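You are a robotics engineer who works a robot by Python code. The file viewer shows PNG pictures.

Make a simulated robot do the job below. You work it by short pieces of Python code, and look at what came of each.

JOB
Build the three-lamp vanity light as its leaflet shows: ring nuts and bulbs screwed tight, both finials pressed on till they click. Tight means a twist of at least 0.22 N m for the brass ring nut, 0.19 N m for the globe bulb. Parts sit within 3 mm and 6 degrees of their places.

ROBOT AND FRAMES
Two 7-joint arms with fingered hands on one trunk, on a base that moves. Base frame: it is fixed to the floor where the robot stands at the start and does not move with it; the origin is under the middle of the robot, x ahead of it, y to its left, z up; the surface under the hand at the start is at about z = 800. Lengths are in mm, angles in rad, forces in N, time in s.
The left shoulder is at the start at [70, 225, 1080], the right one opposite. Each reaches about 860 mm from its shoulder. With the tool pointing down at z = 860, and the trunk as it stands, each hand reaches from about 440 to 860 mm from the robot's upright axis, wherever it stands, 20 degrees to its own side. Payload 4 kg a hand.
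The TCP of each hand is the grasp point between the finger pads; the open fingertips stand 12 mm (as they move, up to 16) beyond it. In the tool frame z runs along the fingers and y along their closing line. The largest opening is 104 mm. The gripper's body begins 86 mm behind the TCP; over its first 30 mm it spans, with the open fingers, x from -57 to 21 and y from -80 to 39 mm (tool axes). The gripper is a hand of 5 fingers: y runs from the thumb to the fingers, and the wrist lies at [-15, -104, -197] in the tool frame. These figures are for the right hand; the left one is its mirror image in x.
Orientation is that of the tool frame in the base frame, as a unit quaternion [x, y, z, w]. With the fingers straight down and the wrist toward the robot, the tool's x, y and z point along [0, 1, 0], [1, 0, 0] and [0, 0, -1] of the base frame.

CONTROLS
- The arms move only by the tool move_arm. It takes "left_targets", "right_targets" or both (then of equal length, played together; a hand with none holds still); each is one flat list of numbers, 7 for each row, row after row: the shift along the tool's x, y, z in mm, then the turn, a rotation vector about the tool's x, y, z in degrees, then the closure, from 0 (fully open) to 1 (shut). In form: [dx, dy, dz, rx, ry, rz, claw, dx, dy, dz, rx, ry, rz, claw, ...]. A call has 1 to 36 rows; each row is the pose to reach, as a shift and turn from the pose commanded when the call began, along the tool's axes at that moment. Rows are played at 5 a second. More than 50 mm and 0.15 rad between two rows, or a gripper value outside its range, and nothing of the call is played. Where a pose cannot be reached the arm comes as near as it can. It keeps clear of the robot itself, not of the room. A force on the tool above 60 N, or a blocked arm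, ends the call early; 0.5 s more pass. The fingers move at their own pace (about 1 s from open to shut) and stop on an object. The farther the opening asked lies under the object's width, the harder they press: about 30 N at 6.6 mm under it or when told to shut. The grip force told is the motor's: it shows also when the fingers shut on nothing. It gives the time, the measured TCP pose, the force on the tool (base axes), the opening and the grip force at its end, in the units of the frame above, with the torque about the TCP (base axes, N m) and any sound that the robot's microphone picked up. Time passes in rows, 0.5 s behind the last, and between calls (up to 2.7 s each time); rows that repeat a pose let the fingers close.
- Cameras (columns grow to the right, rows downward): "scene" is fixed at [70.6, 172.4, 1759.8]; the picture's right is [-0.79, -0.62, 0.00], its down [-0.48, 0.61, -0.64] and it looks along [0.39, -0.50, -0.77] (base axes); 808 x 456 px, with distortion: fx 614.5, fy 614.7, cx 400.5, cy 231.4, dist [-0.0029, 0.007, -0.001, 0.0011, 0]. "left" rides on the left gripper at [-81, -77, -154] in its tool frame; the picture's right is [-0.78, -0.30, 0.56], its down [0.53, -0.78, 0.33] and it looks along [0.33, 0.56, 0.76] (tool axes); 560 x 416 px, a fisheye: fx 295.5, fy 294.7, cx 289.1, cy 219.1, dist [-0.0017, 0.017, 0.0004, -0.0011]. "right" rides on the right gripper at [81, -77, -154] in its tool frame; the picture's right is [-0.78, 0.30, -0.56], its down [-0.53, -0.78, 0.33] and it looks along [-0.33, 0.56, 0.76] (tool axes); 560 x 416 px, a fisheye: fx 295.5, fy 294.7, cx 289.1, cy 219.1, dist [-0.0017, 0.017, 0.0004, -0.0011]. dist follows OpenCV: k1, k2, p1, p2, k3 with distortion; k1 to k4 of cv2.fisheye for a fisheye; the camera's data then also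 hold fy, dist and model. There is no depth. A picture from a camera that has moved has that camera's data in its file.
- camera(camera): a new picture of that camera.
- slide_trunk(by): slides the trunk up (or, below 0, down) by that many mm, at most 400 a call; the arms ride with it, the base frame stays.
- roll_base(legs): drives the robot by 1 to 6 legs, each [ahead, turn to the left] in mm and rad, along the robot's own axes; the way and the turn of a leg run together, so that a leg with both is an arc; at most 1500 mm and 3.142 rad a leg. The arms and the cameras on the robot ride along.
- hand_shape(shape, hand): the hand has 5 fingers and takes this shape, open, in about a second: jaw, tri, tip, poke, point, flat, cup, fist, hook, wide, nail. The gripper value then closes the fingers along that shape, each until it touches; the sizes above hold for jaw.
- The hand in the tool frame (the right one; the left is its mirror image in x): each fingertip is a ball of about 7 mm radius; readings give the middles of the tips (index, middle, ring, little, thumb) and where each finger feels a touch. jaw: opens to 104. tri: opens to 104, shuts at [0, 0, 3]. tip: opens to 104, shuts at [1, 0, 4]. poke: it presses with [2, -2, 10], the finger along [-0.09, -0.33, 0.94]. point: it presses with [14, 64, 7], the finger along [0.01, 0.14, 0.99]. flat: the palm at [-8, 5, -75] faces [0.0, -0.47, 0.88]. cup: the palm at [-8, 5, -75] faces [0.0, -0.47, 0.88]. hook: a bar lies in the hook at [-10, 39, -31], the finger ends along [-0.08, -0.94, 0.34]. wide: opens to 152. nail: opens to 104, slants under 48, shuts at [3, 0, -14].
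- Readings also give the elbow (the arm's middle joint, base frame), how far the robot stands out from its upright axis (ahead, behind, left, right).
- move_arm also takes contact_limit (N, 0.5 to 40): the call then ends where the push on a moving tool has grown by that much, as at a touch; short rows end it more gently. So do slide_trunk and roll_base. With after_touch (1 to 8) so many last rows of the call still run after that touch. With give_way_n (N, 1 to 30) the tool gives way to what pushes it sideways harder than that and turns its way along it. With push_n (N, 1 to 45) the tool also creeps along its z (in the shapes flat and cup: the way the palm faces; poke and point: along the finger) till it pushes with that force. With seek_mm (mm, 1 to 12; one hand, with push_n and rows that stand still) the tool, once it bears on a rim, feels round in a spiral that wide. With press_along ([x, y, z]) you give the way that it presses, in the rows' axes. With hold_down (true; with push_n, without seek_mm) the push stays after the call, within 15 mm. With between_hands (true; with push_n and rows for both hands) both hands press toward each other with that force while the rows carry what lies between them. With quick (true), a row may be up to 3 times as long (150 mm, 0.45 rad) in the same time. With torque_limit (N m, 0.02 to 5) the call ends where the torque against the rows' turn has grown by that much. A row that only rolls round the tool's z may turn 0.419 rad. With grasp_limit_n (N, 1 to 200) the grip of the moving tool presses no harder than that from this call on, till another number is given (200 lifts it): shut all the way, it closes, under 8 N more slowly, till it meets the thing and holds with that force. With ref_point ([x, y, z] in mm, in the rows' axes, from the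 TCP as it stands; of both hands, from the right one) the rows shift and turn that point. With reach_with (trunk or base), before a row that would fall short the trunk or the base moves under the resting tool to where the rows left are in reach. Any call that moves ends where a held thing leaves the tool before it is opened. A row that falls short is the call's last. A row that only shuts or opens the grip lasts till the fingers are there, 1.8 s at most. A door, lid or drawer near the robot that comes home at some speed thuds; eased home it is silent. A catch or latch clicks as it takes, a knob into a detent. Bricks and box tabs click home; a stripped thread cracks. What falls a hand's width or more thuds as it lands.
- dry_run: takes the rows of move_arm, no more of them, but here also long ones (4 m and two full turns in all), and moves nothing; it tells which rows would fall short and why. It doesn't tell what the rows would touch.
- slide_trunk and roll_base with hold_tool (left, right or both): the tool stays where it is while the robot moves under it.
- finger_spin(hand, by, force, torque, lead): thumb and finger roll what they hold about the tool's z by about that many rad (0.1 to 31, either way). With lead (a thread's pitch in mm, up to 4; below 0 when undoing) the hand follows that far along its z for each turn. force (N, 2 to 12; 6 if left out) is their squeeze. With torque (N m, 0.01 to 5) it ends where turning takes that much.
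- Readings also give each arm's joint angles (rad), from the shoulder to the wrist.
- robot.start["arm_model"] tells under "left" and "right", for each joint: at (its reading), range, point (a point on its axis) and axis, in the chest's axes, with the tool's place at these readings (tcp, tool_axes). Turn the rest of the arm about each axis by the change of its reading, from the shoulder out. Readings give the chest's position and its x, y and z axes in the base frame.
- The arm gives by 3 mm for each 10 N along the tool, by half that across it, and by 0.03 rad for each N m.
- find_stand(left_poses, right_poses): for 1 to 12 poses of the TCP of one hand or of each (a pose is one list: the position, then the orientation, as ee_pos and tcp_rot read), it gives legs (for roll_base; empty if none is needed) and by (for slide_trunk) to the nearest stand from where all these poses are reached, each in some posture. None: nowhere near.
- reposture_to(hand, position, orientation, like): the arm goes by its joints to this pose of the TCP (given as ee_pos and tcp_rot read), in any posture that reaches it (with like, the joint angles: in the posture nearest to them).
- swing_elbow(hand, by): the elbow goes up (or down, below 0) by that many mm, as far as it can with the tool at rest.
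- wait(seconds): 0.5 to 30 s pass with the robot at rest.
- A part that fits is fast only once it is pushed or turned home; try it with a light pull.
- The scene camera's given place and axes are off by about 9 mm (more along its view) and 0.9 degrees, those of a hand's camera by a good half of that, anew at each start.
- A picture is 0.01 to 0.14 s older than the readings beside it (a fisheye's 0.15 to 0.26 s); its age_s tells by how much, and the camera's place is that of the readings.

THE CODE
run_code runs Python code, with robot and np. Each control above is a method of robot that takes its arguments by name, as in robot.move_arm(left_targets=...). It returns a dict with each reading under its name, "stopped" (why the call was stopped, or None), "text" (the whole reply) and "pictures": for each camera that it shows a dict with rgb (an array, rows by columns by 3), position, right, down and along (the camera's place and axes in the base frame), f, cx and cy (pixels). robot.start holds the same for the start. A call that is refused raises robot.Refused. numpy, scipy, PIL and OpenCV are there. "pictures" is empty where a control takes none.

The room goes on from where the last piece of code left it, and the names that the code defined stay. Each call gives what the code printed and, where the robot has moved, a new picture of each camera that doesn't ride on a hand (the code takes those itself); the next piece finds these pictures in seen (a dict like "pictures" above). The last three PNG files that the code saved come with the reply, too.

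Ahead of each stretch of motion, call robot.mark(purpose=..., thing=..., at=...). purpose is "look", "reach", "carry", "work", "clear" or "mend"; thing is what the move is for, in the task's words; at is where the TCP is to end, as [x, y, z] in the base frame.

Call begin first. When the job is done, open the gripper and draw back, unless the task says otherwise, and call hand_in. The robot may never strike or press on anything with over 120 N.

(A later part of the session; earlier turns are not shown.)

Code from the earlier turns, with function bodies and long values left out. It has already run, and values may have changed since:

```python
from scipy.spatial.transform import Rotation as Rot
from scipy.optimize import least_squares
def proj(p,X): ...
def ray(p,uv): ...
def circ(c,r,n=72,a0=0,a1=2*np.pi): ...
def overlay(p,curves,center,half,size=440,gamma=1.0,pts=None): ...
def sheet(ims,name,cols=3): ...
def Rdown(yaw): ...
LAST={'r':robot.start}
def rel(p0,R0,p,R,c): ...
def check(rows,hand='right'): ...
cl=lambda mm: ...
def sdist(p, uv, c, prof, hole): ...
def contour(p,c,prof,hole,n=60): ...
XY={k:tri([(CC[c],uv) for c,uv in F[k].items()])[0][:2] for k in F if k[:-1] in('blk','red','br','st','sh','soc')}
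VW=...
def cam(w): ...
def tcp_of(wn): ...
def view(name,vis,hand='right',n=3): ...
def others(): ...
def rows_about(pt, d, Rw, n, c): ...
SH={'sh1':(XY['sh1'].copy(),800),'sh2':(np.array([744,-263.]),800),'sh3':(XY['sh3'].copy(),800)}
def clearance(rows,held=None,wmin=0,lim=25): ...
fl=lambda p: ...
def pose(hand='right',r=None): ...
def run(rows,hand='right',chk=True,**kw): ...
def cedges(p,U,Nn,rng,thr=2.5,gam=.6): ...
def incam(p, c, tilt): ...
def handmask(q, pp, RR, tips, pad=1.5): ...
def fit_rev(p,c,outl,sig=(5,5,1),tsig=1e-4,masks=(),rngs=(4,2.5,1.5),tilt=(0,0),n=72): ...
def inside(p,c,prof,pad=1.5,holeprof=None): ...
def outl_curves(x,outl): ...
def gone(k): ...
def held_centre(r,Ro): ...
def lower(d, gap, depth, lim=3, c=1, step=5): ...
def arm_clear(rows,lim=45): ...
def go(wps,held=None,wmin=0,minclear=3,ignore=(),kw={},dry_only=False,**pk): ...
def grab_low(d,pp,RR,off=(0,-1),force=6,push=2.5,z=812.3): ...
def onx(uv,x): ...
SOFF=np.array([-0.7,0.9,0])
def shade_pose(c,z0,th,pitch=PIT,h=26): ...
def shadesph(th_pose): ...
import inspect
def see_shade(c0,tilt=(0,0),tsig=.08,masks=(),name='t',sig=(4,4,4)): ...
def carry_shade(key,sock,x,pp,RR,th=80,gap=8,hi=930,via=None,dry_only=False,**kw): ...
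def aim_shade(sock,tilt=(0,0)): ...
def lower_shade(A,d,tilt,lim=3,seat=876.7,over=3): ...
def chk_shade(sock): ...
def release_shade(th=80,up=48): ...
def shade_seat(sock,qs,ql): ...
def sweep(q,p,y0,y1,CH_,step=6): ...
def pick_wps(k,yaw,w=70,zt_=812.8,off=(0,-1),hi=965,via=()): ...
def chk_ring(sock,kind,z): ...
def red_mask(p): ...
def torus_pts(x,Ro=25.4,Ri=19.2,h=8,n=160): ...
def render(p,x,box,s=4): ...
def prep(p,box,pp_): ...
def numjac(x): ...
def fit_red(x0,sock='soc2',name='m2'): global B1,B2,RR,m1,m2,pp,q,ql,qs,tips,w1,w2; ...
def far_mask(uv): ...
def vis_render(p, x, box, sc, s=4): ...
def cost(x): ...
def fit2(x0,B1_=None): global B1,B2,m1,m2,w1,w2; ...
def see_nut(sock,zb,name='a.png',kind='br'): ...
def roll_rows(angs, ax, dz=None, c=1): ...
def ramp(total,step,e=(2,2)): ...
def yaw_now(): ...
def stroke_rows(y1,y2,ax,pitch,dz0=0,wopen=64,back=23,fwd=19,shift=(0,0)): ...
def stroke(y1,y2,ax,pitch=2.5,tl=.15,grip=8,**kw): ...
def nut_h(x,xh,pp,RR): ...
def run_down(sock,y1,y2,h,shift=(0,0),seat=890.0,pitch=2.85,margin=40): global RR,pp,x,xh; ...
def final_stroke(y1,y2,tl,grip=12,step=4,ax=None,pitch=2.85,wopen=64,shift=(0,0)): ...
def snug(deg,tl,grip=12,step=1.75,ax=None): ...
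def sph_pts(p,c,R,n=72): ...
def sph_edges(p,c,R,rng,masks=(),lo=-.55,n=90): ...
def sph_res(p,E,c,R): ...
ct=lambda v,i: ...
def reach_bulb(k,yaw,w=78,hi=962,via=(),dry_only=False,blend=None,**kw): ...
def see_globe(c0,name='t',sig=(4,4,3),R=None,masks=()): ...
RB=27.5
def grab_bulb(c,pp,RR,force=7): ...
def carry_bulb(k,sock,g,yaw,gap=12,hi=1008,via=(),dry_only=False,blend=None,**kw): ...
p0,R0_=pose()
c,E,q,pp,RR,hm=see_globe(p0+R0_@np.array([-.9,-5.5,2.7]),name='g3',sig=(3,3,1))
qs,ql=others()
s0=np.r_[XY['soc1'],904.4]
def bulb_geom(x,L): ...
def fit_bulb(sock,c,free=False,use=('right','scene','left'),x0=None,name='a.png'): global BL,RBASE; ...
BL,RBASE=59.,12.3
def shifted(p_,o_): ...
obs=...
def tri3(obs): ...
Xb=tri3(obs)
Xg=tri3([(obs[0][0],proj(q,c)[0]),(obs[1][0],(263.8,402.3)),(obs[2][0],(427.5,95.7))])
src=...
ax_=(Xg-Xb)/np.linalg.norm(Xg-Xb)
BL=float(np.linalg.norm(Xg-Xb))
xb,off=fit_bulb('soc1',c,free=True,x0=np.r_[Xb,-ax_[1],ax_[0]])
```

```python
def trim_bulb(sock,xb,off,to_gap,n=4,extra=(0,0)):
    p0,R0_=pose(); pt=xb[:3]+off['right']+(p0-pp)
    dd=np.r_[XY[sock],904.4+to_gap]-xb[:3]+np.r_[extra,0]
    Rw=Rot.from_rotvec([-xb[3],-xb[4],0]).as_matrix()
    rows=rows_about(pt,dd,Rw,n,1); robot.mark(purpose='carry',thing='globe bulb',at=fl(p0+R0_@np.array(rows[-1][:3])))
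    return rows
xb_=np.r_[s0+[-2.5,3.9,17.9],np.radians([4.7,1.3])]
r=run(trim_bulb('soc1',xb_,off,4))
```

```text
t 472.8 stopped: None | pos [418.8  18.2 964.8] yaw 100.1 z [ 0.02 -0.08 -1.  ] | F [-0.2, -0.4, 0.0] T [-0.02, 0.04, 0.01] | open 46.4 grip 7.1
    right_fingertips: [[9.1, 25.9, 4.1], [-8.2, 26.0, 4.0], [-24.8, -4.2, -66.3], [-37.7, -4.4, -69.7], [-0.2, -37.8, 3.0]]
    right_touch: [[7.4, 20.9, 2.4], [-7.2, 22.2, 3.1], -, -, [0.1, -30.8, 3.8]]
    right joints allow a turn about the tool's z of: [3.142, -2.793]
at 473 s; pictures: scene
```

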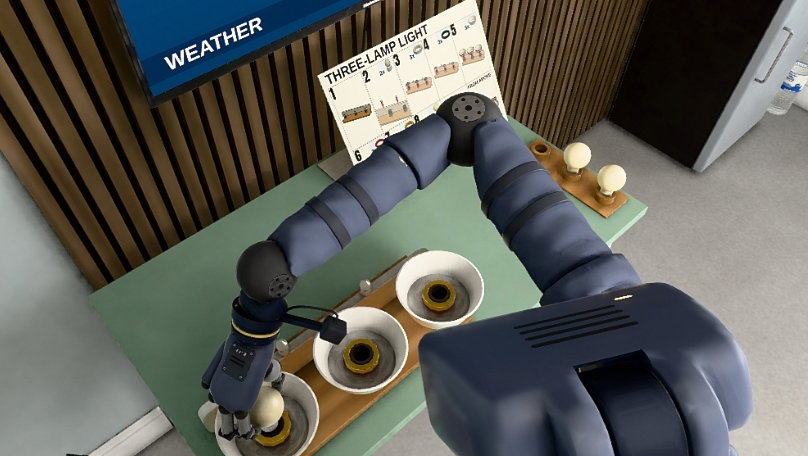

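```python
def look_bulb(sock,gap,free=False,use=('right','scene','left'),d0=(0,0),t0=(0,0)):
    global q,qs,ql,pp,RR,s0
    view('t',[]); q=cam('t'); pp,RR=tcp_of('t'); del VW['t']; qs,ql=others(); s0=np.r_[XY[sock],904.4]
    return fit_bulb(sock,None,free=free,use=use,x0=np.r_[s0+[d0[0],d0[1],gap],np.radians(t0)])
xb,off=look_bulb('soc1',4)
```

```text
right offset [ 0.07 -0.73 -0.  ] res 0.12 38
   scene offset [ 0.12 -0.03  0.  ] res 0.08 30
Traceback (most recent call last):
  File "code232", line 5, in <module>
    xb,off=look_bulb('soc1',4)
           ~~~~~~~~~^^^^^^^^^^
  File "code232", line 4, in look_bulb
    return fit_bulb(sock,None,free=free,use=use,x0=np.r_[s0+[d0[0],d0[1],gap],np.radians(t0)])
  File "code67", line 48, in fit_rev
    o=least_squares(f,x,x_scale=[1,1,1,.02,.02],max_nfev=15); x=o.x
  File "code67", line 45, in f
    qq=incam(p,x[:3],x[3:]); d=np.concatenate([sdist(qq,e,Z,prof,hole) for e,(prof,hole) in zip(E,outl) if len(e)])
                               ~~~~~~~~~~~~~~^^^^^^^^^^^^^^^^^^^^^^^^^^^^^^^^^^^^^^^^^^^^^^^^^^^^^^^^^^^^^^^^^^^^^^
ValueError: need at least one array to concatenate
at 473 s; pictures: none, as the robot has not moved
```

```python
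src=src.replace("occ=inside(p_,x[:3]+o0,[(Rb+2,-2),(Rb+3,25),(29,50),(29,70)],pad=1.5)","occ=(lambda U,p_=p_,o0=o0:(sdist(p_,U,x[:3]+o0,[(Rb+.5,0),(Rb+2,35)],False)<1.2)|(sph_res(p_,U,bulb_geom(x,L)+o0,RB)<2))")
src=src.replace("[([(13.3,904.4)],False)],sig=(2,2,.01) if k!='left' else (2,1,1.5)","[([(13.3,904.4)],False),([(19,902)],False),([(26.8,902)],False)],sig=(2,2,.01) if k!='left' else (2,1,1.5)")
exec(src,globals())
xb,off=look_bulb('soc1',4)
```

```text
right offset [ 0.08 -0.7  -0.  ] res 0.12 41
   scene offset [ 0.17 -0.04  0.  ] res 0.09 31
   left offset [ 0.18  0.49 -1.85] res 0.26 56
base bottom - socket top [-0.48  0.34  4.12] tilt [-0.13  0.57] L 56.1 Rb 12.3 {'right': (29, 30), 'scene': (24, 26), 'left': (53, 36)}
at 473 s; pictures: a.png
```

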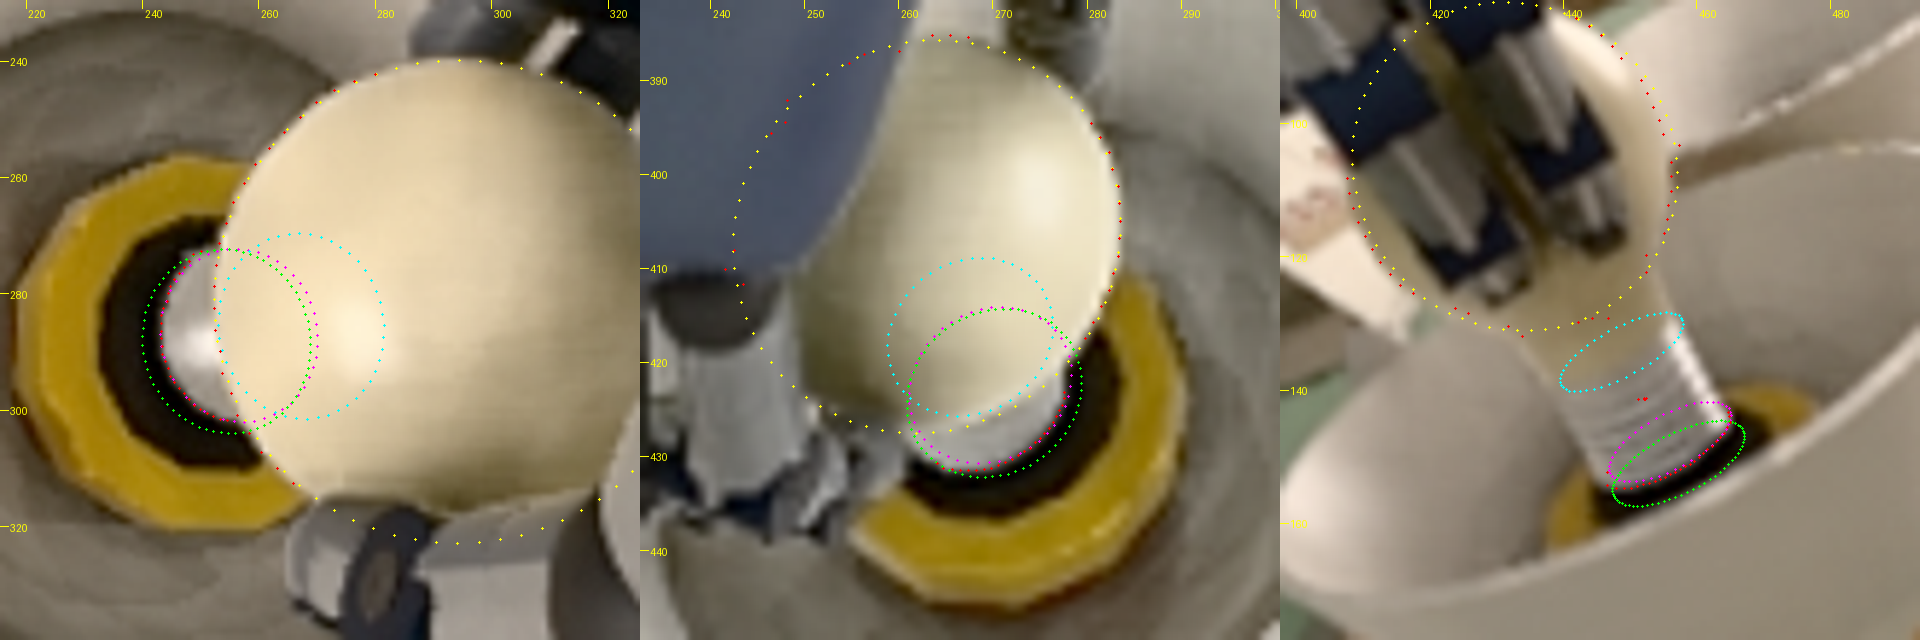

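```python
def insert_bulb(d,gap,depth=22,lim=2.5):
    R=pose()[1]; zs=[max(gap-2.5,.5)]+list(np.arange(gap,gap+depth+.1,2.5))
    rows=[list(R.T@np.array([d[0],d[1],-z]))+[0,0,0,1] for z in zs]
    robot.mark(purpose='carry',thing='globe bulb',at=fl(pose()[0]+[d[0],d[1],-gap-8]))
    return run(rows,contact_limit=lim)
r=insert_bulb((.2,-.3),4.1)
```

```text
t 474.6 stopped: stopped in row 6 (right hand): the force on the tool changed by as much as was asked; the commanded pose now lies on the row's line, as far along as the tool got | pos [418.1  17.8 955.2] yaw 100.1 z [ 0.02 -0.09 -1.  ] | F [-0.5, 0.0, -2.3] T [-0.1, -0.01, -0.06] | open 46.1 grip 6.9
    right_fingertips: [[9.1, 25.9, 4.1], [-8.0, 27.5, 3.8], [-24.8, -4.2, -66.3], [-37.7, -4.4, -69.7], [1.3, -37.5, 3.8]]
    right_touch: [[8.3, 21.7, 3.0], [-6.5, 23.3, 3.0], -, -, [-0.8, -30.6, 4.8]]
    right joints allow a turn about the tool's z of: [2.967, -2.793]
    stopped in row 6 (right hand): the force on the tool changed by as much as was asked; the commanded pose now lies on the row's line, as far along as the tool got
at 475 s; pictures: scene
```

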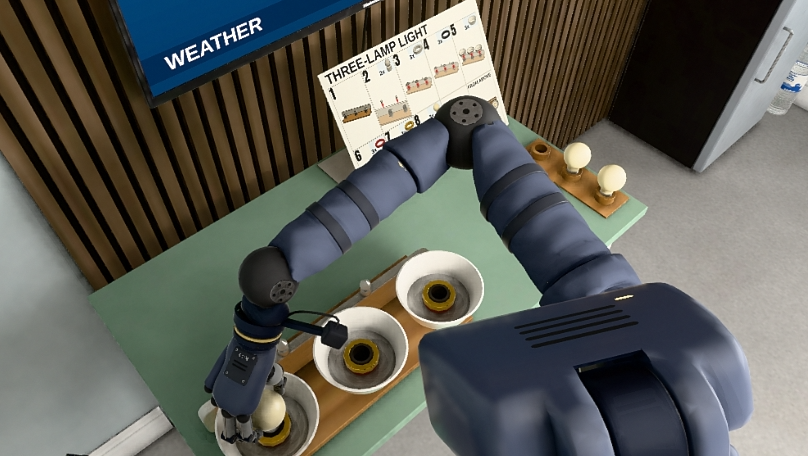

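```python
def globe_pose(sock,z0,name='a.png'):
    global q,qs,ql,pp,RR,s0
    view('t',[]); q=cam('t'); pp,RR=tcp_of('t'); del VW['t']; qs,ql=others(); s0=np.r_[XY[sock],904.4]
    tips=LAST['r']['right_fingertips']; g0=np.r_[XY[sock],z0]; out={}; ims=[]
    for k,p_ in (('right',q),('scene',qs),('left',ql)):
        o0=SOFF if k=='right' else np.zeros(3); hm=handmask(p_,pp-SOFF+o0,RR,tips,pad=4)
        try:
            occ=lambda U:(sdist(p_,U,np.r_[XY[sock],0]+o0,[(14.5,904),(15,z0-22)],False)<1.2)|(sph_res(p_,U,g0+o0,RB)<2.5)
            ms=[hm,occ]+([lambda U:sdist(p_,U,np.r_[SH['sh'+sock[-1]][0],877],[(69,47)],False)>-1.5] if k=='left' else [])
            xh,Eh,mh=fit_rev(p_,np.r_[XY[sock],0]+o0,[([(19,902)],False),([(26.9,890.7),(26.9,901.5)],False)],sig=(2,2,.01) if k!='left' else (2,1,1.5),masks=ms,rngs=(3,2,1.5))
            o_=xh[:3]-np.r_[XY[sock],0]
        except Exception as ex: o_=o0; Eh=np.zeros((0,2))
        c_=g0+o_
        for rng in (5,3,2):
            E=sph_edges(p_,c_,RB,rng,masks=[hm,lambda U:(sdist(p_,U,np.r_[XY[sock],0]+o_,[(14.5,904),(15,z0-22)],False)<1)&(k!='right')],lo=-2,n=90)
            c_=least_squares(lambda c1:np.r_[sph_res(p_,E,c1,RB),(c1-g0-o_)/np.array([.15,.15,5])],c_,loss='soft_l1',f_scale=.3).x
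        out[k]=round(c_[2]-o_[2],1); out[k+'_res']=round(float(np.median(np.abs(sph_res(p_,E,c_,RB)))),2)
        if k=='right': out['axis']=(RR.T@(c_-pp)).round(1)
        ims.append(overlay(p_,[sph_pts(p_,c_,RB)[0],circ(s0+o_,13.3),circ(s0+o_-[0,0,2.4],19)],c_-[0,0,22],{'right':62,'scene':34,'left':48}[k],600,gamma=.7,pts=np.vstack([E,Eh])))
    print(out,'tcp',pp); sheet(ims,name,3); return out
G=globe_pose('soc1',LAST['r']['right_ee_pos'][2]-1)
```

```text
{'right': np.float64(952.4), 'right_res': 0.2, 'axis': array([ 0. , -4.4,  2.8]), 'scene': np.float64(952.0), 'scene_res': 0.25, 'left': np.float64(953.1), 'left_res': 0.45} tcp [417.1   18.36 954.74]
at 475 s; pictures: a.png
```

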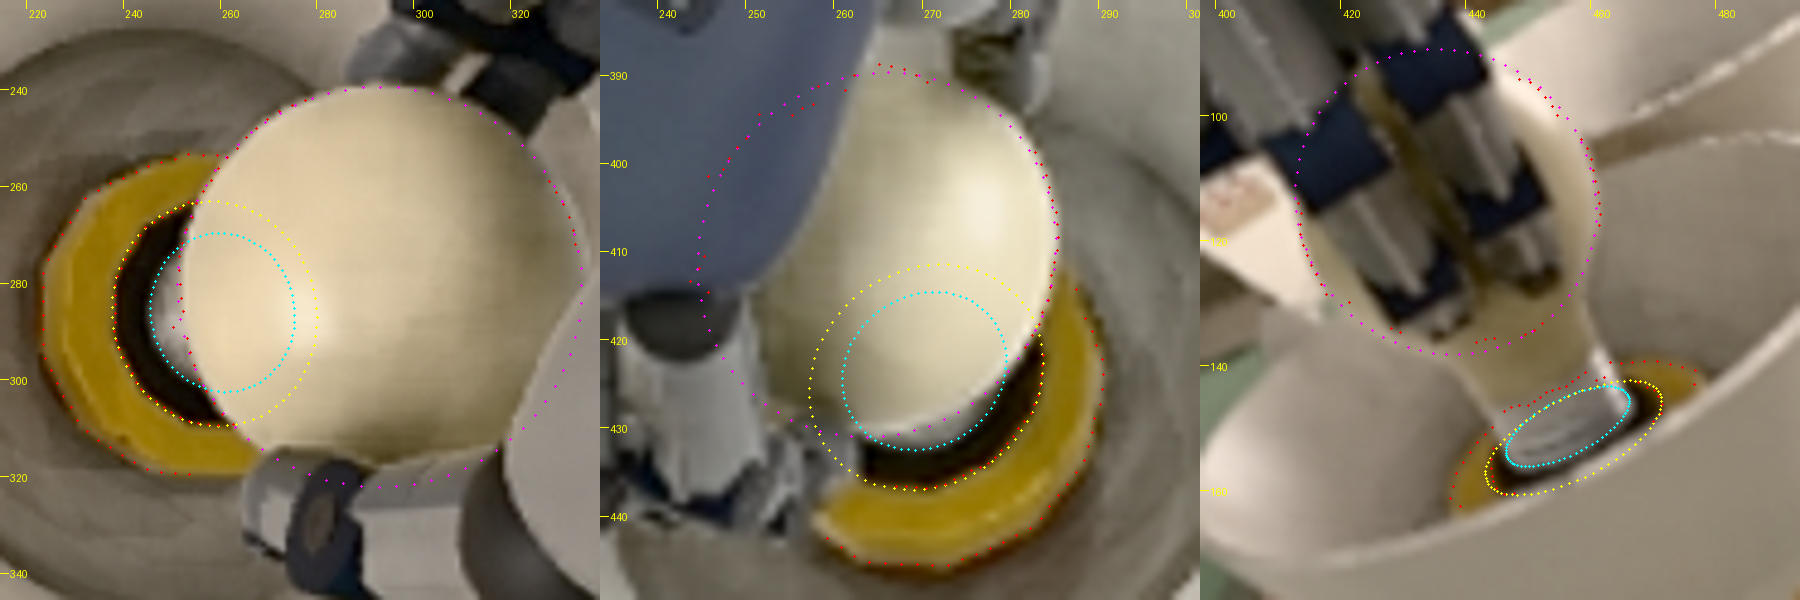

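```python
def first_bulb_stroke(axis_tool,y2,step=8.2,push=2.5,tl=.15):
    p0,R0_=pose(); pt=p0+R0_@np.array(axis_tool,float); rows=[]
    for a_ in ramp(yaw_now()-y2,step):
        Ru=Rot.from_euler('z',-a_,degrees=True).as_matrix(); rows.append(rel(p0,R0_,pt+Ru@(p0-pt),Ru@R0_,1))
    robot.mark(purpose='work',thing='globe bulb',at=fl(p0-[0,0,9]))
    r=run(rows,push_n=push,press_along=[float(v_) for v_ in R0_.T@np.array([0,0,-1.])],torque_limit=tl); print(r['right_joint angles'],r['right_elbow']); return r
r=first_bulb_stroke((-.3,-4.4,2.8),5)
G=globe_pose('soc1',951.5)
```

```text
t 477.7 stopped: None | pos [424.1  15.1 953.6] yaw 5.0 z [-0.08 -0.01 -1.  ] | F [-1.8, 1.3, 1.8] T [-0.02, 0.14, 0.04] | open 46.4 grip 6.7
    right_fingertips: [[9.1, 25.9, 4.1], [-7.8, 25.5, 3.7], [-24.8, -4.2, -66.3], [-37.7, -4.4, -69.7], [-0.4, -37.7, 3.0]]
    right_touch: [[8.0, 21.7, 2.6], [-6.3, 21.9, 2.0], -, -, [-0.3, -32.3, 4.8]]
    right joints allow a turn about the tool's z of: [1.571, -4.363]
[1.798, 0.284, -1.878, 2.126, 1.066, -1.379, 1.855] [385.6, -299.1, 1254.3]
{'right': np.float64(951.9), 'right_res': 0.36, 'axis': array([-0.3, -4.8,  2. ]), 'scene': np.float64(951.9), 'scene_res': 0.14, 'left': np.float64(951.8), 'left_res': 0.26} tcp [424.26  14.65 953.52]
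at 478 s; pictures: scene, a.png
```

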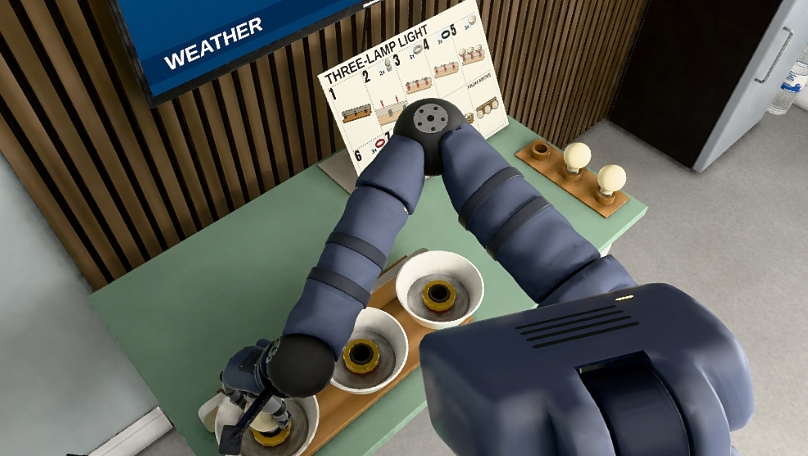

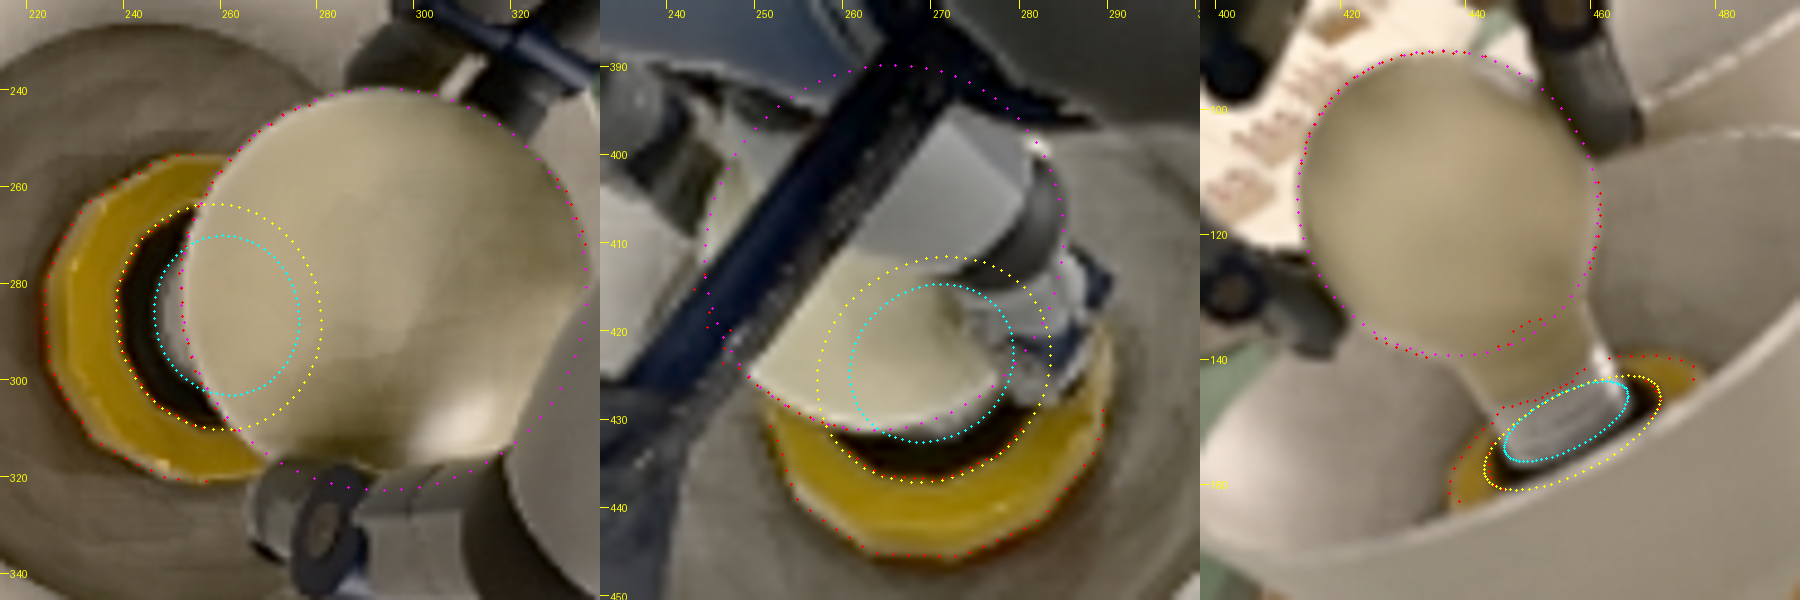

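```python
AXB=np.array([-.3,-3.,0]); BP=2.85
def bulb_rows(y1,y2,axis_xy,z,fwd=15,wopen=70,slow=None,pitch=None):
    pitch=pitch or BP; p0,R0_=pose(); y0=yaw_now(); P_=lambda y,z_:(np.r_[axis_xy,z_]-Rdown(y)@AXB,Rdown(y))
    rows=[[0,0,0,0,0,0,cl(wopen)]]
    if np.degrees(np.arccos(-R0_[2,2]))>1.2: rows.append(rel(p0,R0_,*P_(y0+5,z),cl(wopen))); y0+=5
    for y in y0+ramp(y1-y0,23,(1.5,1.5)): rows.append(rel(p0,R0_,*P_(y,z),cl(wopen)))
    rows.append(list(rows[-1][:6])+[1])
    angs=ramp(y1-y2,fwd) if slow is None else slow
    for a_ in angs[:36-len(rows)]: rows.append(rel(p0,R0_,*P_(y1-a_,z-a_/360*pitch),1))
    return np.array(rows)
p0,R0_=pose(); axw=p0+R0_@np.array([-.3,-4.6,2.4]); print(axw,p0,pp)
rows=bulb_rows(216,0,axw[:2],axw[2]+3.5); print(len(rows),check(rows),clearance(rows,wmin=48),arm_clear(rows)); print(rows[:14].round(1))
```

```text
[419.64  14.02 951.06] [424.38  14.76 953.06] [424.26  14.65 953.52]
29 (False, "right hand would fall short: row 11, 12, 13, 14, 15, 16 (row 11: the arm would meet the robot's body; short by 0.0 mm and 0.977 rad; another posture of the arm reaches the last pose; with reach_with the robot looks for a place from which the rows are in reach)") {'sh1': (np.float64(23.1), 1, [9.0, 42.0, 4.0])} ({}, array([ 1.9 ,  0.2 , -1.99,  2.16,  1.04, -1.37,  2.09]), array([ 381.96, -272.02, 1287.4 ]))
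[[   0.     0.     0.     0.     0.     0.     0.3]
 [   0.2   -1.9   -1.3   -4.9    0.1   -5.     0.3]
 [   0.8   -2.1   -1.3   -4.9   -0.4  -17.1    0.3]
 [   1.8   -2.8   -1.3   -4.8   -1.4  -39.8    0.3]
 [   2.5   -3.8   -1.2   -4.6   -2.4  -62.5    0.3]
 [   2.7   -5.    -1.1   -4.2   -3.4  -85.2    0.3]
 [   2.4   -6.1   -1.    -3.7   -4.4 -107.9    0.3]
 [   1.8   -7.1   -0.9   -3.    -5.4 -130.6    0.3]
 [   0.8   -7.7   -0.9   -2.    -6.4 -153.3    0.3]
 [  -0.4   -7.9   -0.8   -0.8   -7.5 -176.     0.3]
 [  -1.6   -7.6   -0.8   -0.7    7.   161.     0.3]
 [  -2.1   -7.3   -0.9   -1.3    6.5  148.9    0.3]
 [  -2.1   -7.3   -0.9   -1.3    6.5  148.9    1. ]
 [  -1.9   -7.5   -0.8   -1.     6.7  154.8    1. ]]
at 478 s; pictures: scene
```

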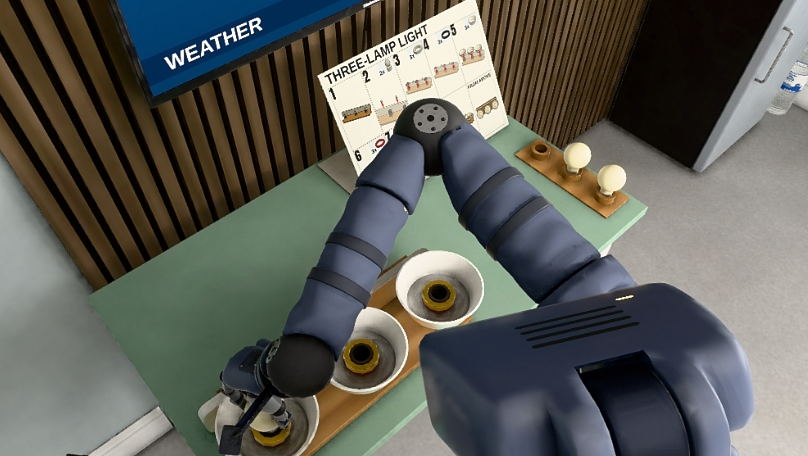

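```python
def unwrap(rows):
    rows=np.array(rows,float)
    for i in range(1,len(rows)):
        v_=rows[i,3:6]; n_=np.linalg.norm(v_)
        if n_>90:
            alt=v_*(1-360/n_)
            if np.linalg.norm(alt-rows[i-1,3:6])<np.linalg.norm(v_-rows[i-1,3:6]): rows[i,3:6]=alt
    return rows
rows=unwrap(bulb_rows(216,0,axw[:2],axw[2]+3.5)); print(len(rows),check(rows))
try:
    r=run(rows,torque_limit=.12,grasp_limit_n=5.5); print(r['right_joint angles'],r['right_elbow'])
    G=globe_pose('soc1',950)
except robot.Refused as e_: print('refused',e_)
```

```text
29 (True, 'every row is in reach')
t 486.5 stopped: None | pos [420.9  13.1 952.4] yaw 0.3 z [ 0.    0.01 -1.  ] | F [-2.9, -1.4, 3.2] T [-0.01, 0.11, 0.04] | open 48.8 grip 5.3
    right_fingertips: [[7.8, 29.7, 4.2], [-8.7, 28.6, 4.4], [-25.2, -5.7, -64.2], [-37.7, -4.4, -69.7], [-0.6, -34.8, 3.5]]
    right_touch: [[6.3, 23.8, 6.2], [-8.2, 24.2, 4.8], -, -, [0.8, -30.0, 5.6]]
    right joints allow a turn about the tool's z of: [1.571, -1.222]
[1.932, 0.194, -2.012, 2.173, 1.042, -1.339, 2.103] [377.8, -270.8, 1293.6]
{'right': np.float64(950.7), 'right_res': 0.16, 'axis': array([ 0.8, -2.9,  1.8]), 'scene': np.float64(956.4), 'scene_res': 0.37, 'left': np.float64(950.1), 'left_res': 0.29} tcp [421.31  13.47 952.48]
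at 487 s; pictures: scene, a.png
```

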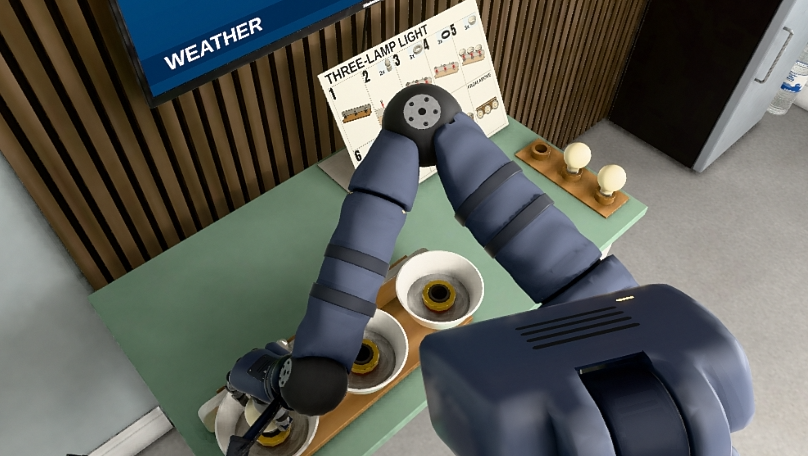

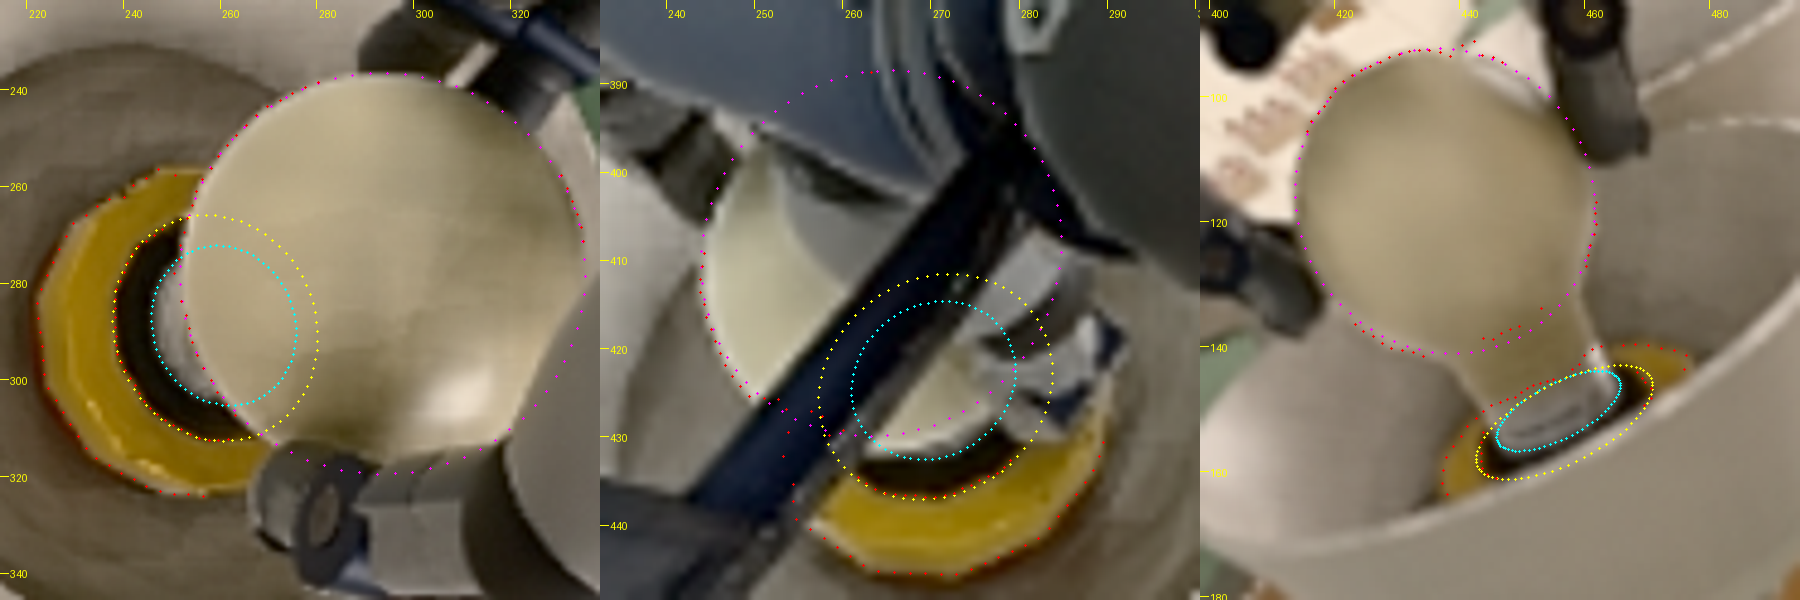

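```python
def bulb_run(sock,y1,y2,axis_xy,zg,nmax,fwd=15,grip=5.5):
    global G
    for i in range(nmax):
        rows=unwrap(bulb_rows(y1,y2,axis_xy,zg+3.2,fwd=fwd))
        r=run(rows,torque_limit=.12,grasp_limit_n=grip); print(r['right_joint angles'],r['right_elbow'])
        zg-=(y1-yaw_now())/360*BP
        G=globe_pose(sock,zg); zg=.5*zg+.5*G['right']; print('zg',round(zg,1))
        if r['stopped'] or 'out of reach' in r['text'] or abs(r['right_wrist_torque'][2])>.12: print('STOP'); break
    return zg,r
BP=2.5
zg,r=bulb_run('soc1',216,0,axw[:2]+[-.4,-.2],950.4,2)
```

```text
t 496.8 stopped: None | pos [421.3  12.8 952.5] yaw -0.0 z [-0. -0. -1.] | F [-2.1, -0.2, 2.7] T [0.01, -0.01, 0.05] | open 46.9 grip 5.9
    right_fingertips: [[8.0, 27.6, 4.0], [-9.7, 28.2, 2.8], [-24.6, -4.9, -65.1], [-37.4, -6.4, -70.2], [-0.3, -34.8, 3.1]]
    right_touch: [[7.2, 23.2, 6.2], [-6.3, 22.8, 5.1], -, -, [0.4, -30.7, 5.2]]
    right joints allow a turn about the tool's z of: [1.222, -4.538]
[1.677, 0.272, -1.798, 2.166, 0.937, -1.576, 1.951] [390.0, -295.2, 1219.3]
{'right': np.float64(948.4), 'right_res': 0.16, 'axis': array([ 0.5, -3.3,  4.4]), 'scene': np.float64(948.2), 'scene_res': 0.48, 'left': np.float64(947.1), 'left_res': 0.44} tcp [422.01  13.4  952.79]
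zg 948.6
t 505.8 stopped: None | pos [422.4  13.8 952. ] yaw -0.0 z [ 0.01  0.   -1.  ] | F [-2.6, 0.7, 2.2] T [0.0, 0.06, 0.04] | open 45.3 grip 5.3
    right_fingertips: [[9.2, 26.3, 4.2], [-9.2, 27.1, 3.9], [-24.9, -4.2, -64.3], [-37.4, -6.4, -70.2], [-1.4, -34.8, 2.5]]
    right_touch: [[7.2, 21.6, 6.0], [-7.1, 21.9, 5.4], -, -, [-0.8, -29.8, 4.8]]
    right joints allow a turn about the tool's z of: [1.571, -1.222]
[1.929, 0.185, -2.009, 2.166, 1.042, -1.353, 2.108] [377.3, -265.7, 1293.1]
{'right': np.float64(945.4), 'right_res': 0.2, 'axis': array([-1. , -3.4,  6. ]), 'scene': np.float64(944.0), 'scene_res': 0.46, 'left': np.float64(944.9), 'left_res': 0.4} tcp [422.78  14.81 951.41]
zg 946.3
at 506 s; pictures: scene, a.png
```

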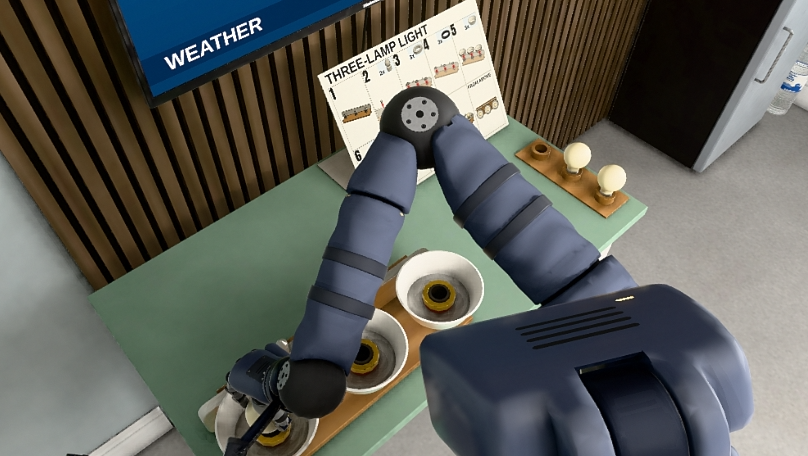

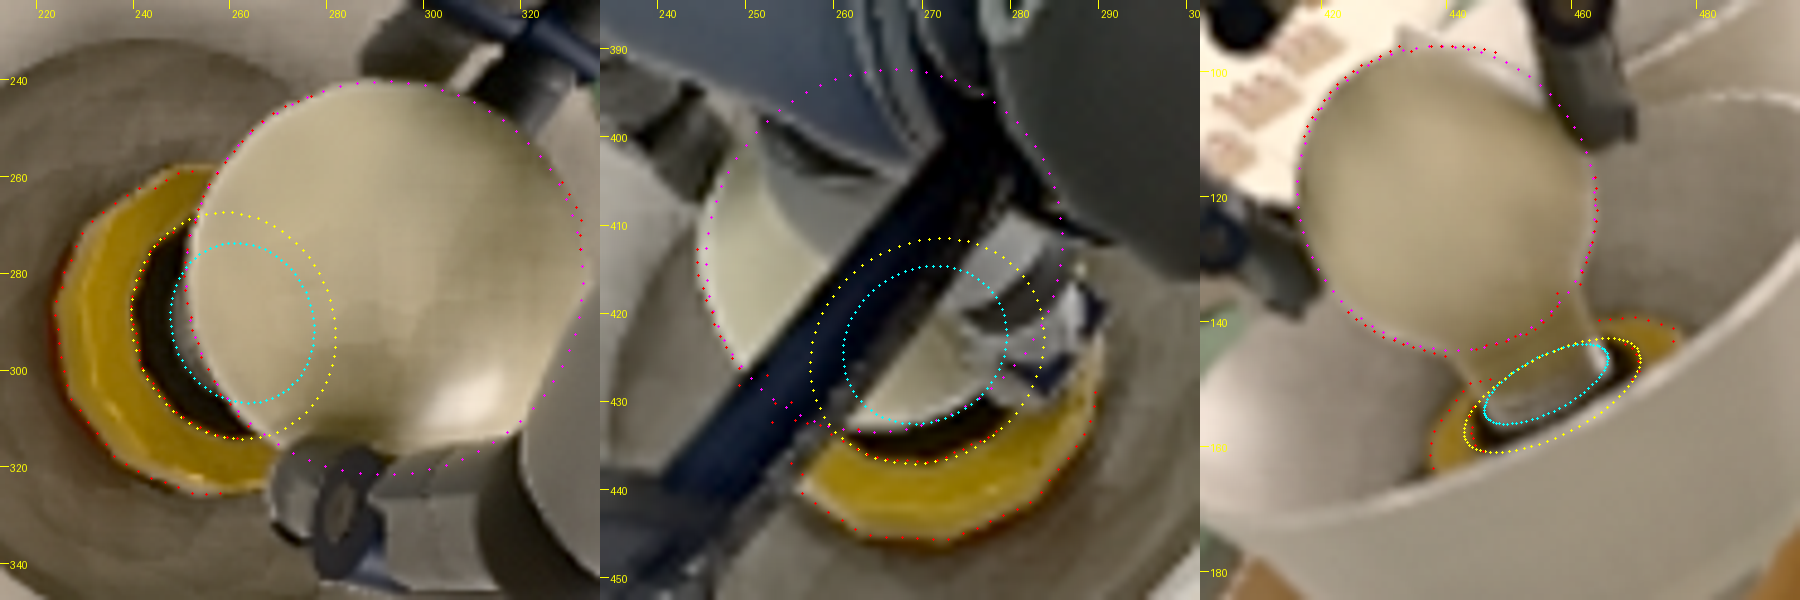

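```python
BP=3.7
def bulb_run(sock,y1,y2,axis_xy,zg,nmax,fwd=15,grip=5.5,dzt=1.5):
    global G
    for i in range(nmax):
        rows=unwrap(bulb_rows(y1,y2,axis_xy,zg+dzt,fwd=fwd))
        r=run(rows,torque_limit=.12,grasp_limit_n=grip); print(r['right_joint angles'],r['right_elbow'])
        zg-=(y1-yaw_now())/360*BP
        G=globe_pose(sock,zg); zg=.5*zg+.5*G['right']; print('zg',round(zg,1))
        if r['stopped'] or 'out of reach' in r['text'] or abs(r['right_wrist_torque'][2])>.12: print('STOP'); break
    return zg,r
ax1=axw[:2]+[-.8,-.2]
zg,r=bulb_run('soc1',210,0,ax1,945.2,1,fwd=10.5)
```

```text
Traceback (most recent call last):
  File "code240", line 12, in <module>
    zg,r=bulb_run('soc1',210,0,ax1,945.2,1,fwd=10.5)
         ~~~~~~~~^^^^^^^^^^^^^^^^^^^^^^^^^^^^^^^^^^^
  File "code240", line 6, in bulb_run
    r=run(rows,torque_limit=.12,grasp_limit_n=grip); print(r['right_joint angles'],r['right_elbow'])
  File "code65", line 22, in run
    r=keep(robot.move_arm(**{f'{hand}_targets':flat(rows)},**kw)); CL[hand]=float(rows[-1][6])
           ~~~~~~~~~~~~~~^^^^^^^^^^^^^^^^^^^^^^^^^^^^^^^^^^^^^^^
Refused: row 2 steps farther than a row can; nothing moved
at 506 s; pictures: scene
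```

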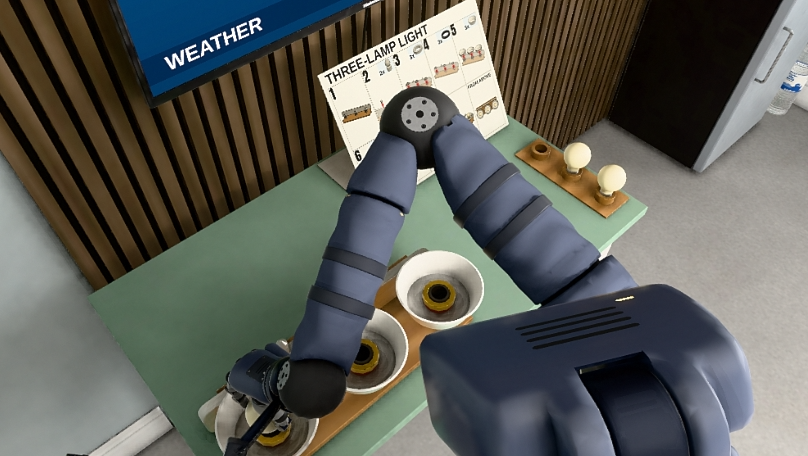

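```python
def bulb_rows(y1,y2,axis_xy,z,fwd=15,wopen=70,slow=None,pitch=None):
    pitch=pitch or BP; p0,R0_=pose(); y0=yaw_now(); P_=lambda y,z_:(np.r_[axis_xy,z_]-Rdown(y)@AXB,Rdown(y))
    rows=[[0,0,0,0,0,0,cl(wopen)]]
    tl_=np.degrees(np.arccos(np.clip(-R0_[2,2],-1,1))); dy=5 if tl_>1.2 else 8
    rows.append(rel(p0,R0_,*P_(y0+dy,z),cl(wopen))); y0+=dy
    for y in y0+ramp(y1-y0,23,(1,1.5)): rows.append(rel(p0,R0_,*P_(y,z),cl(wopen)))
    rows.append(list(rows[-1][:6])+[1])
    angs=ramp(y1-y2,fwd) if slow is None else slow
    for a_ in angs[:36-len(rows)]: rows.append(rel(p0,R0_,*P_(y1-a_,z-a_/360*pitch),1))
    return np.array(rows)
zg,r=bulb_run('soc1',210,0,ax1,945.2,1,fwd=10.5)
```

```text
t 516.2 stopped: None | pos [423.2  13.8 944.7] yaw -0.2 z [-0.  0. -1.] | F [-0.7, -1.7, 1.7] T [-0.01, 0.06, 0.06] | open 47.5 grip 6.0
    right_fingertips: [[9.2, 26.3, 4.2], [-8.2, 28.8, 4.0], [-24.9, -4.7, -63.7], [-37.4, -6.4, -70.2], [-1.2, -37.7, 3.1]]
    right_touch: [[8.0, 21.4, 2.9], [-8.0, 23.1, 2.9], -, -, [-0.6, -31.6, 3.1]]
    right joints allow a turn about the tool's z of: [1.222, -1.222]
[1.82, 0.22, -1.946, 2.157, 0.991, -1.431, 2.058] [388.0, -279.4, 1262.9]
{'right': np.float64(944.0), 'right_res': 0.28, 'axis': array([-0. , -4.3,  0.6]), 'scene': np.float64(943.9), 'scene_res': 0.26, 'left': np.float64(943.5), 'left_res': 0.38} tcp [422.85  14.35 944.61]
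zg 943.5
at 516 s; pictures: scene, a.png
```

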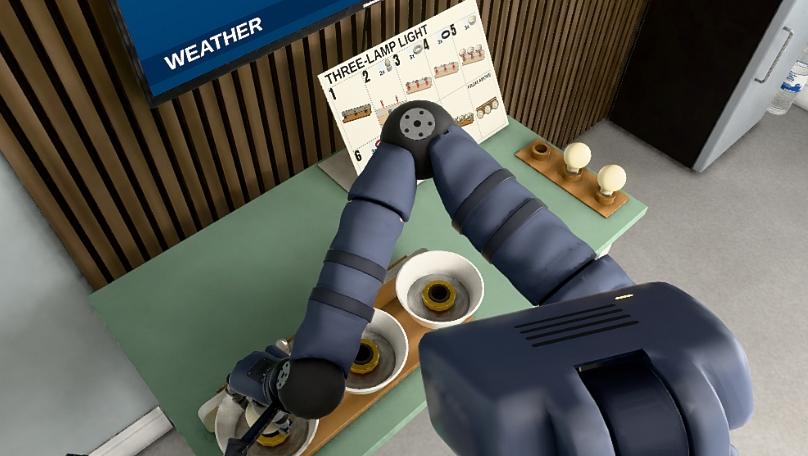

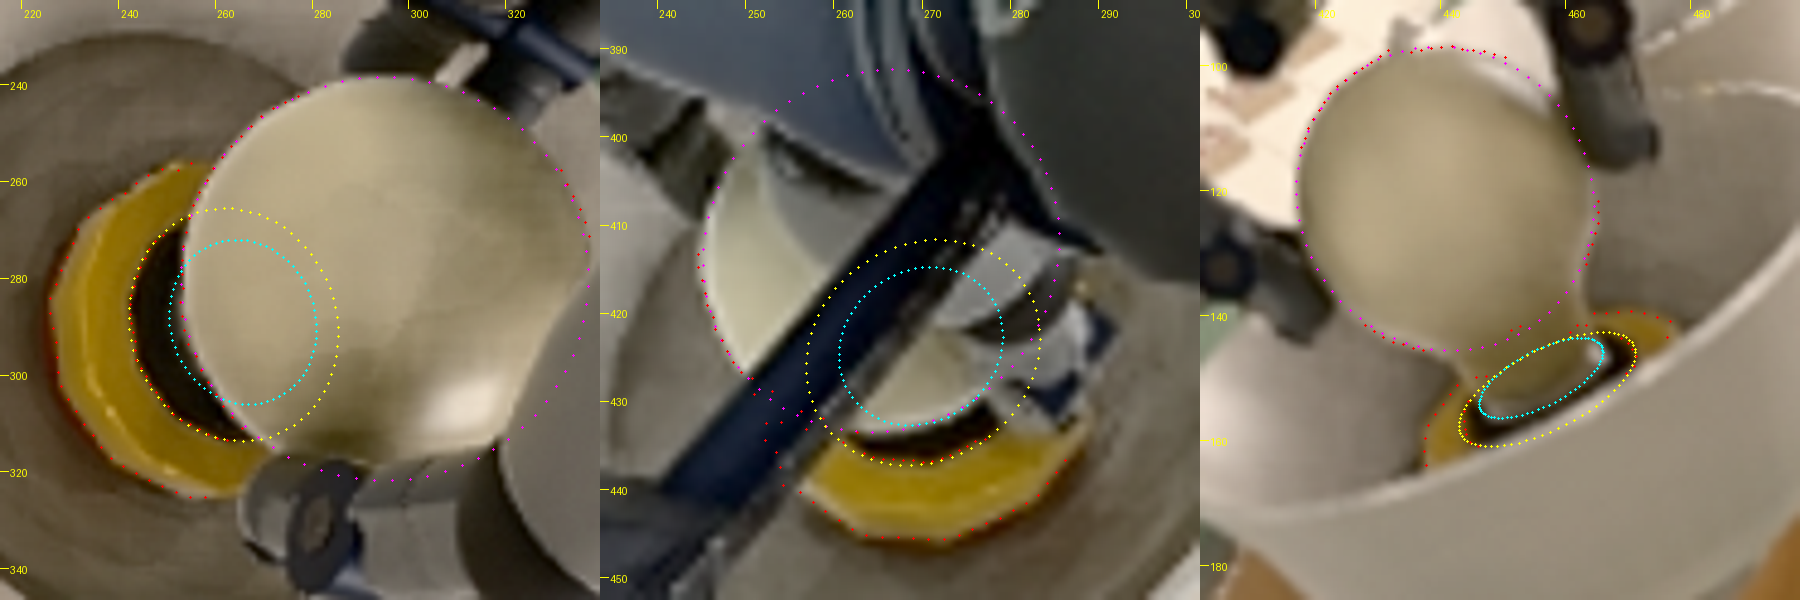

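```python
ax1=ax1+[-.3,-.3]
zg,r=bulb_run('soc1',190,0,ax1,943.6,1,fwd=9,dzt=2)
```

```text
t 526.1 stopped: stopped in row 31 (right hand): the torque grew by the amount asked; the commanded pose is now the measured one | pos [422.7  15.3 945.7] yaw 36.8 z [-0. -0. -1.] | F [0.3, -1.4, 1.7] T [0.01, -0.03, 0.14] | open 48.1 grip 5.8
    right_fingertips: [[8.6, 28.7, 3.6], [-8.2, 28.8, 4.0], [-24.9, -4.7, -63.7], [-37.3, -5.1, -70.5], [0.6, -35.9, 3.0]]
    right_touch: [[7.8, 22.6, 6.3], [-7.8, 22.7, 4.8], -, -, [0.8, -29.5, 5.0]]
    right joints allow a turn about the tool's z of: [1.92, -0.524]
    stopped in row 31 (right hand): the torque grew by the amount asked; the commanded pose is now the measured one
[1.808, 0.442, -1.96, 2.203, 0.901, -0.995, 1.393] [370.8, -349.6, 1249.3]
{'right': np.float64(942.7), 'right_res': 0.31, 'axis': array([ 0.9, -2.9,  3.5]), 'scene': np.float64(943.5), 'scene_res': 0.16, 'left': np.float64(942.4), 'left_res': 0.23} tcp [422.46  15.38 946.19]
zg 942.4
STOP
at 526 s; pictures: scene, a.png
```

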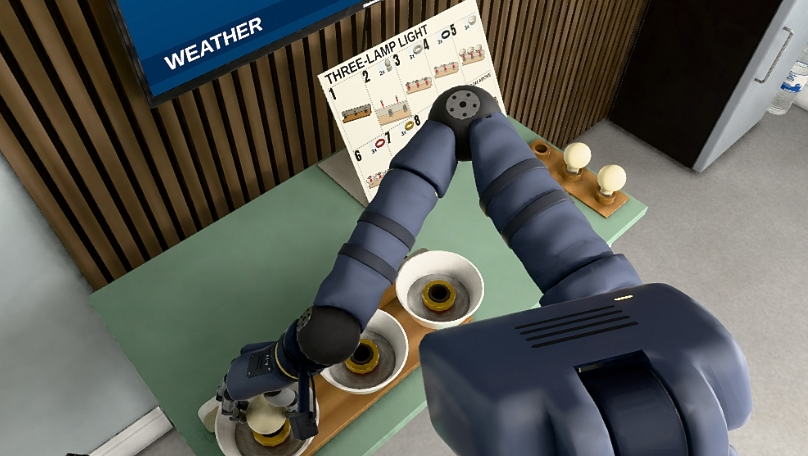

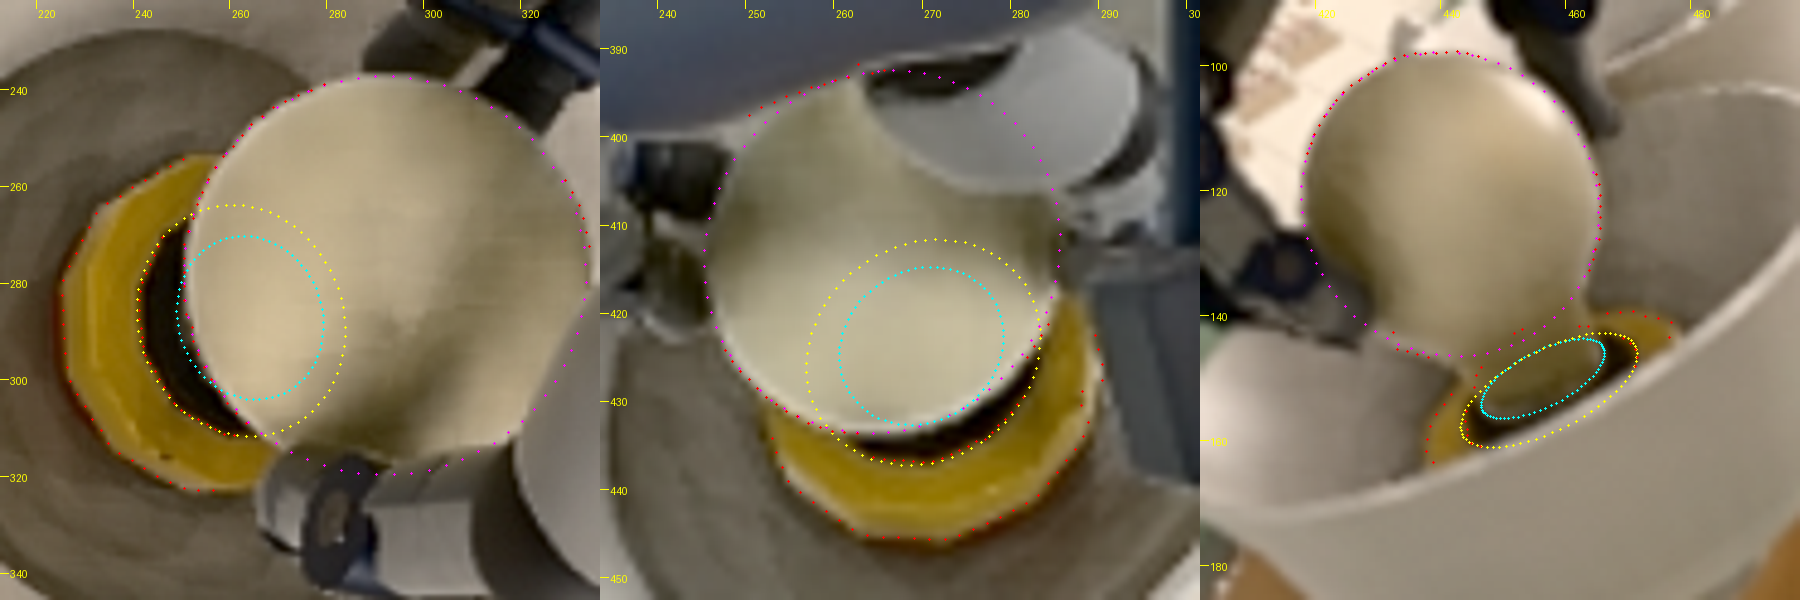

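```python
r=snug(6,.18,grip=11,step=1.5,ax=(0,-3))
```

```text
t 527.5 stopped: None | pos [422.6  15.3 945.7] yaw 30.9 z [ 0. -0. -1.] | F [0.3, -1.6, 2.0] T [-0.03, 0.02, 0.27] | open 46.7 grip 10.8
    right_fingertips: [[9.2, 27.8, 3.4], [-8.2, 28.8, 4.0], [-24.9, -4.7, -63.7], [-37.3, -5.1, -70.5], [-1.0, -35.1, 2.8]]
    right_touch: [[8.3, 24.8, 5.4], [-7.9, 23.1, 5.2], -, -, [0.7, -29.8, 5.0]]
    right joints allow a turn about the tool's z of: [1.745, -0.698]
at 528 s; pictures: scene
```

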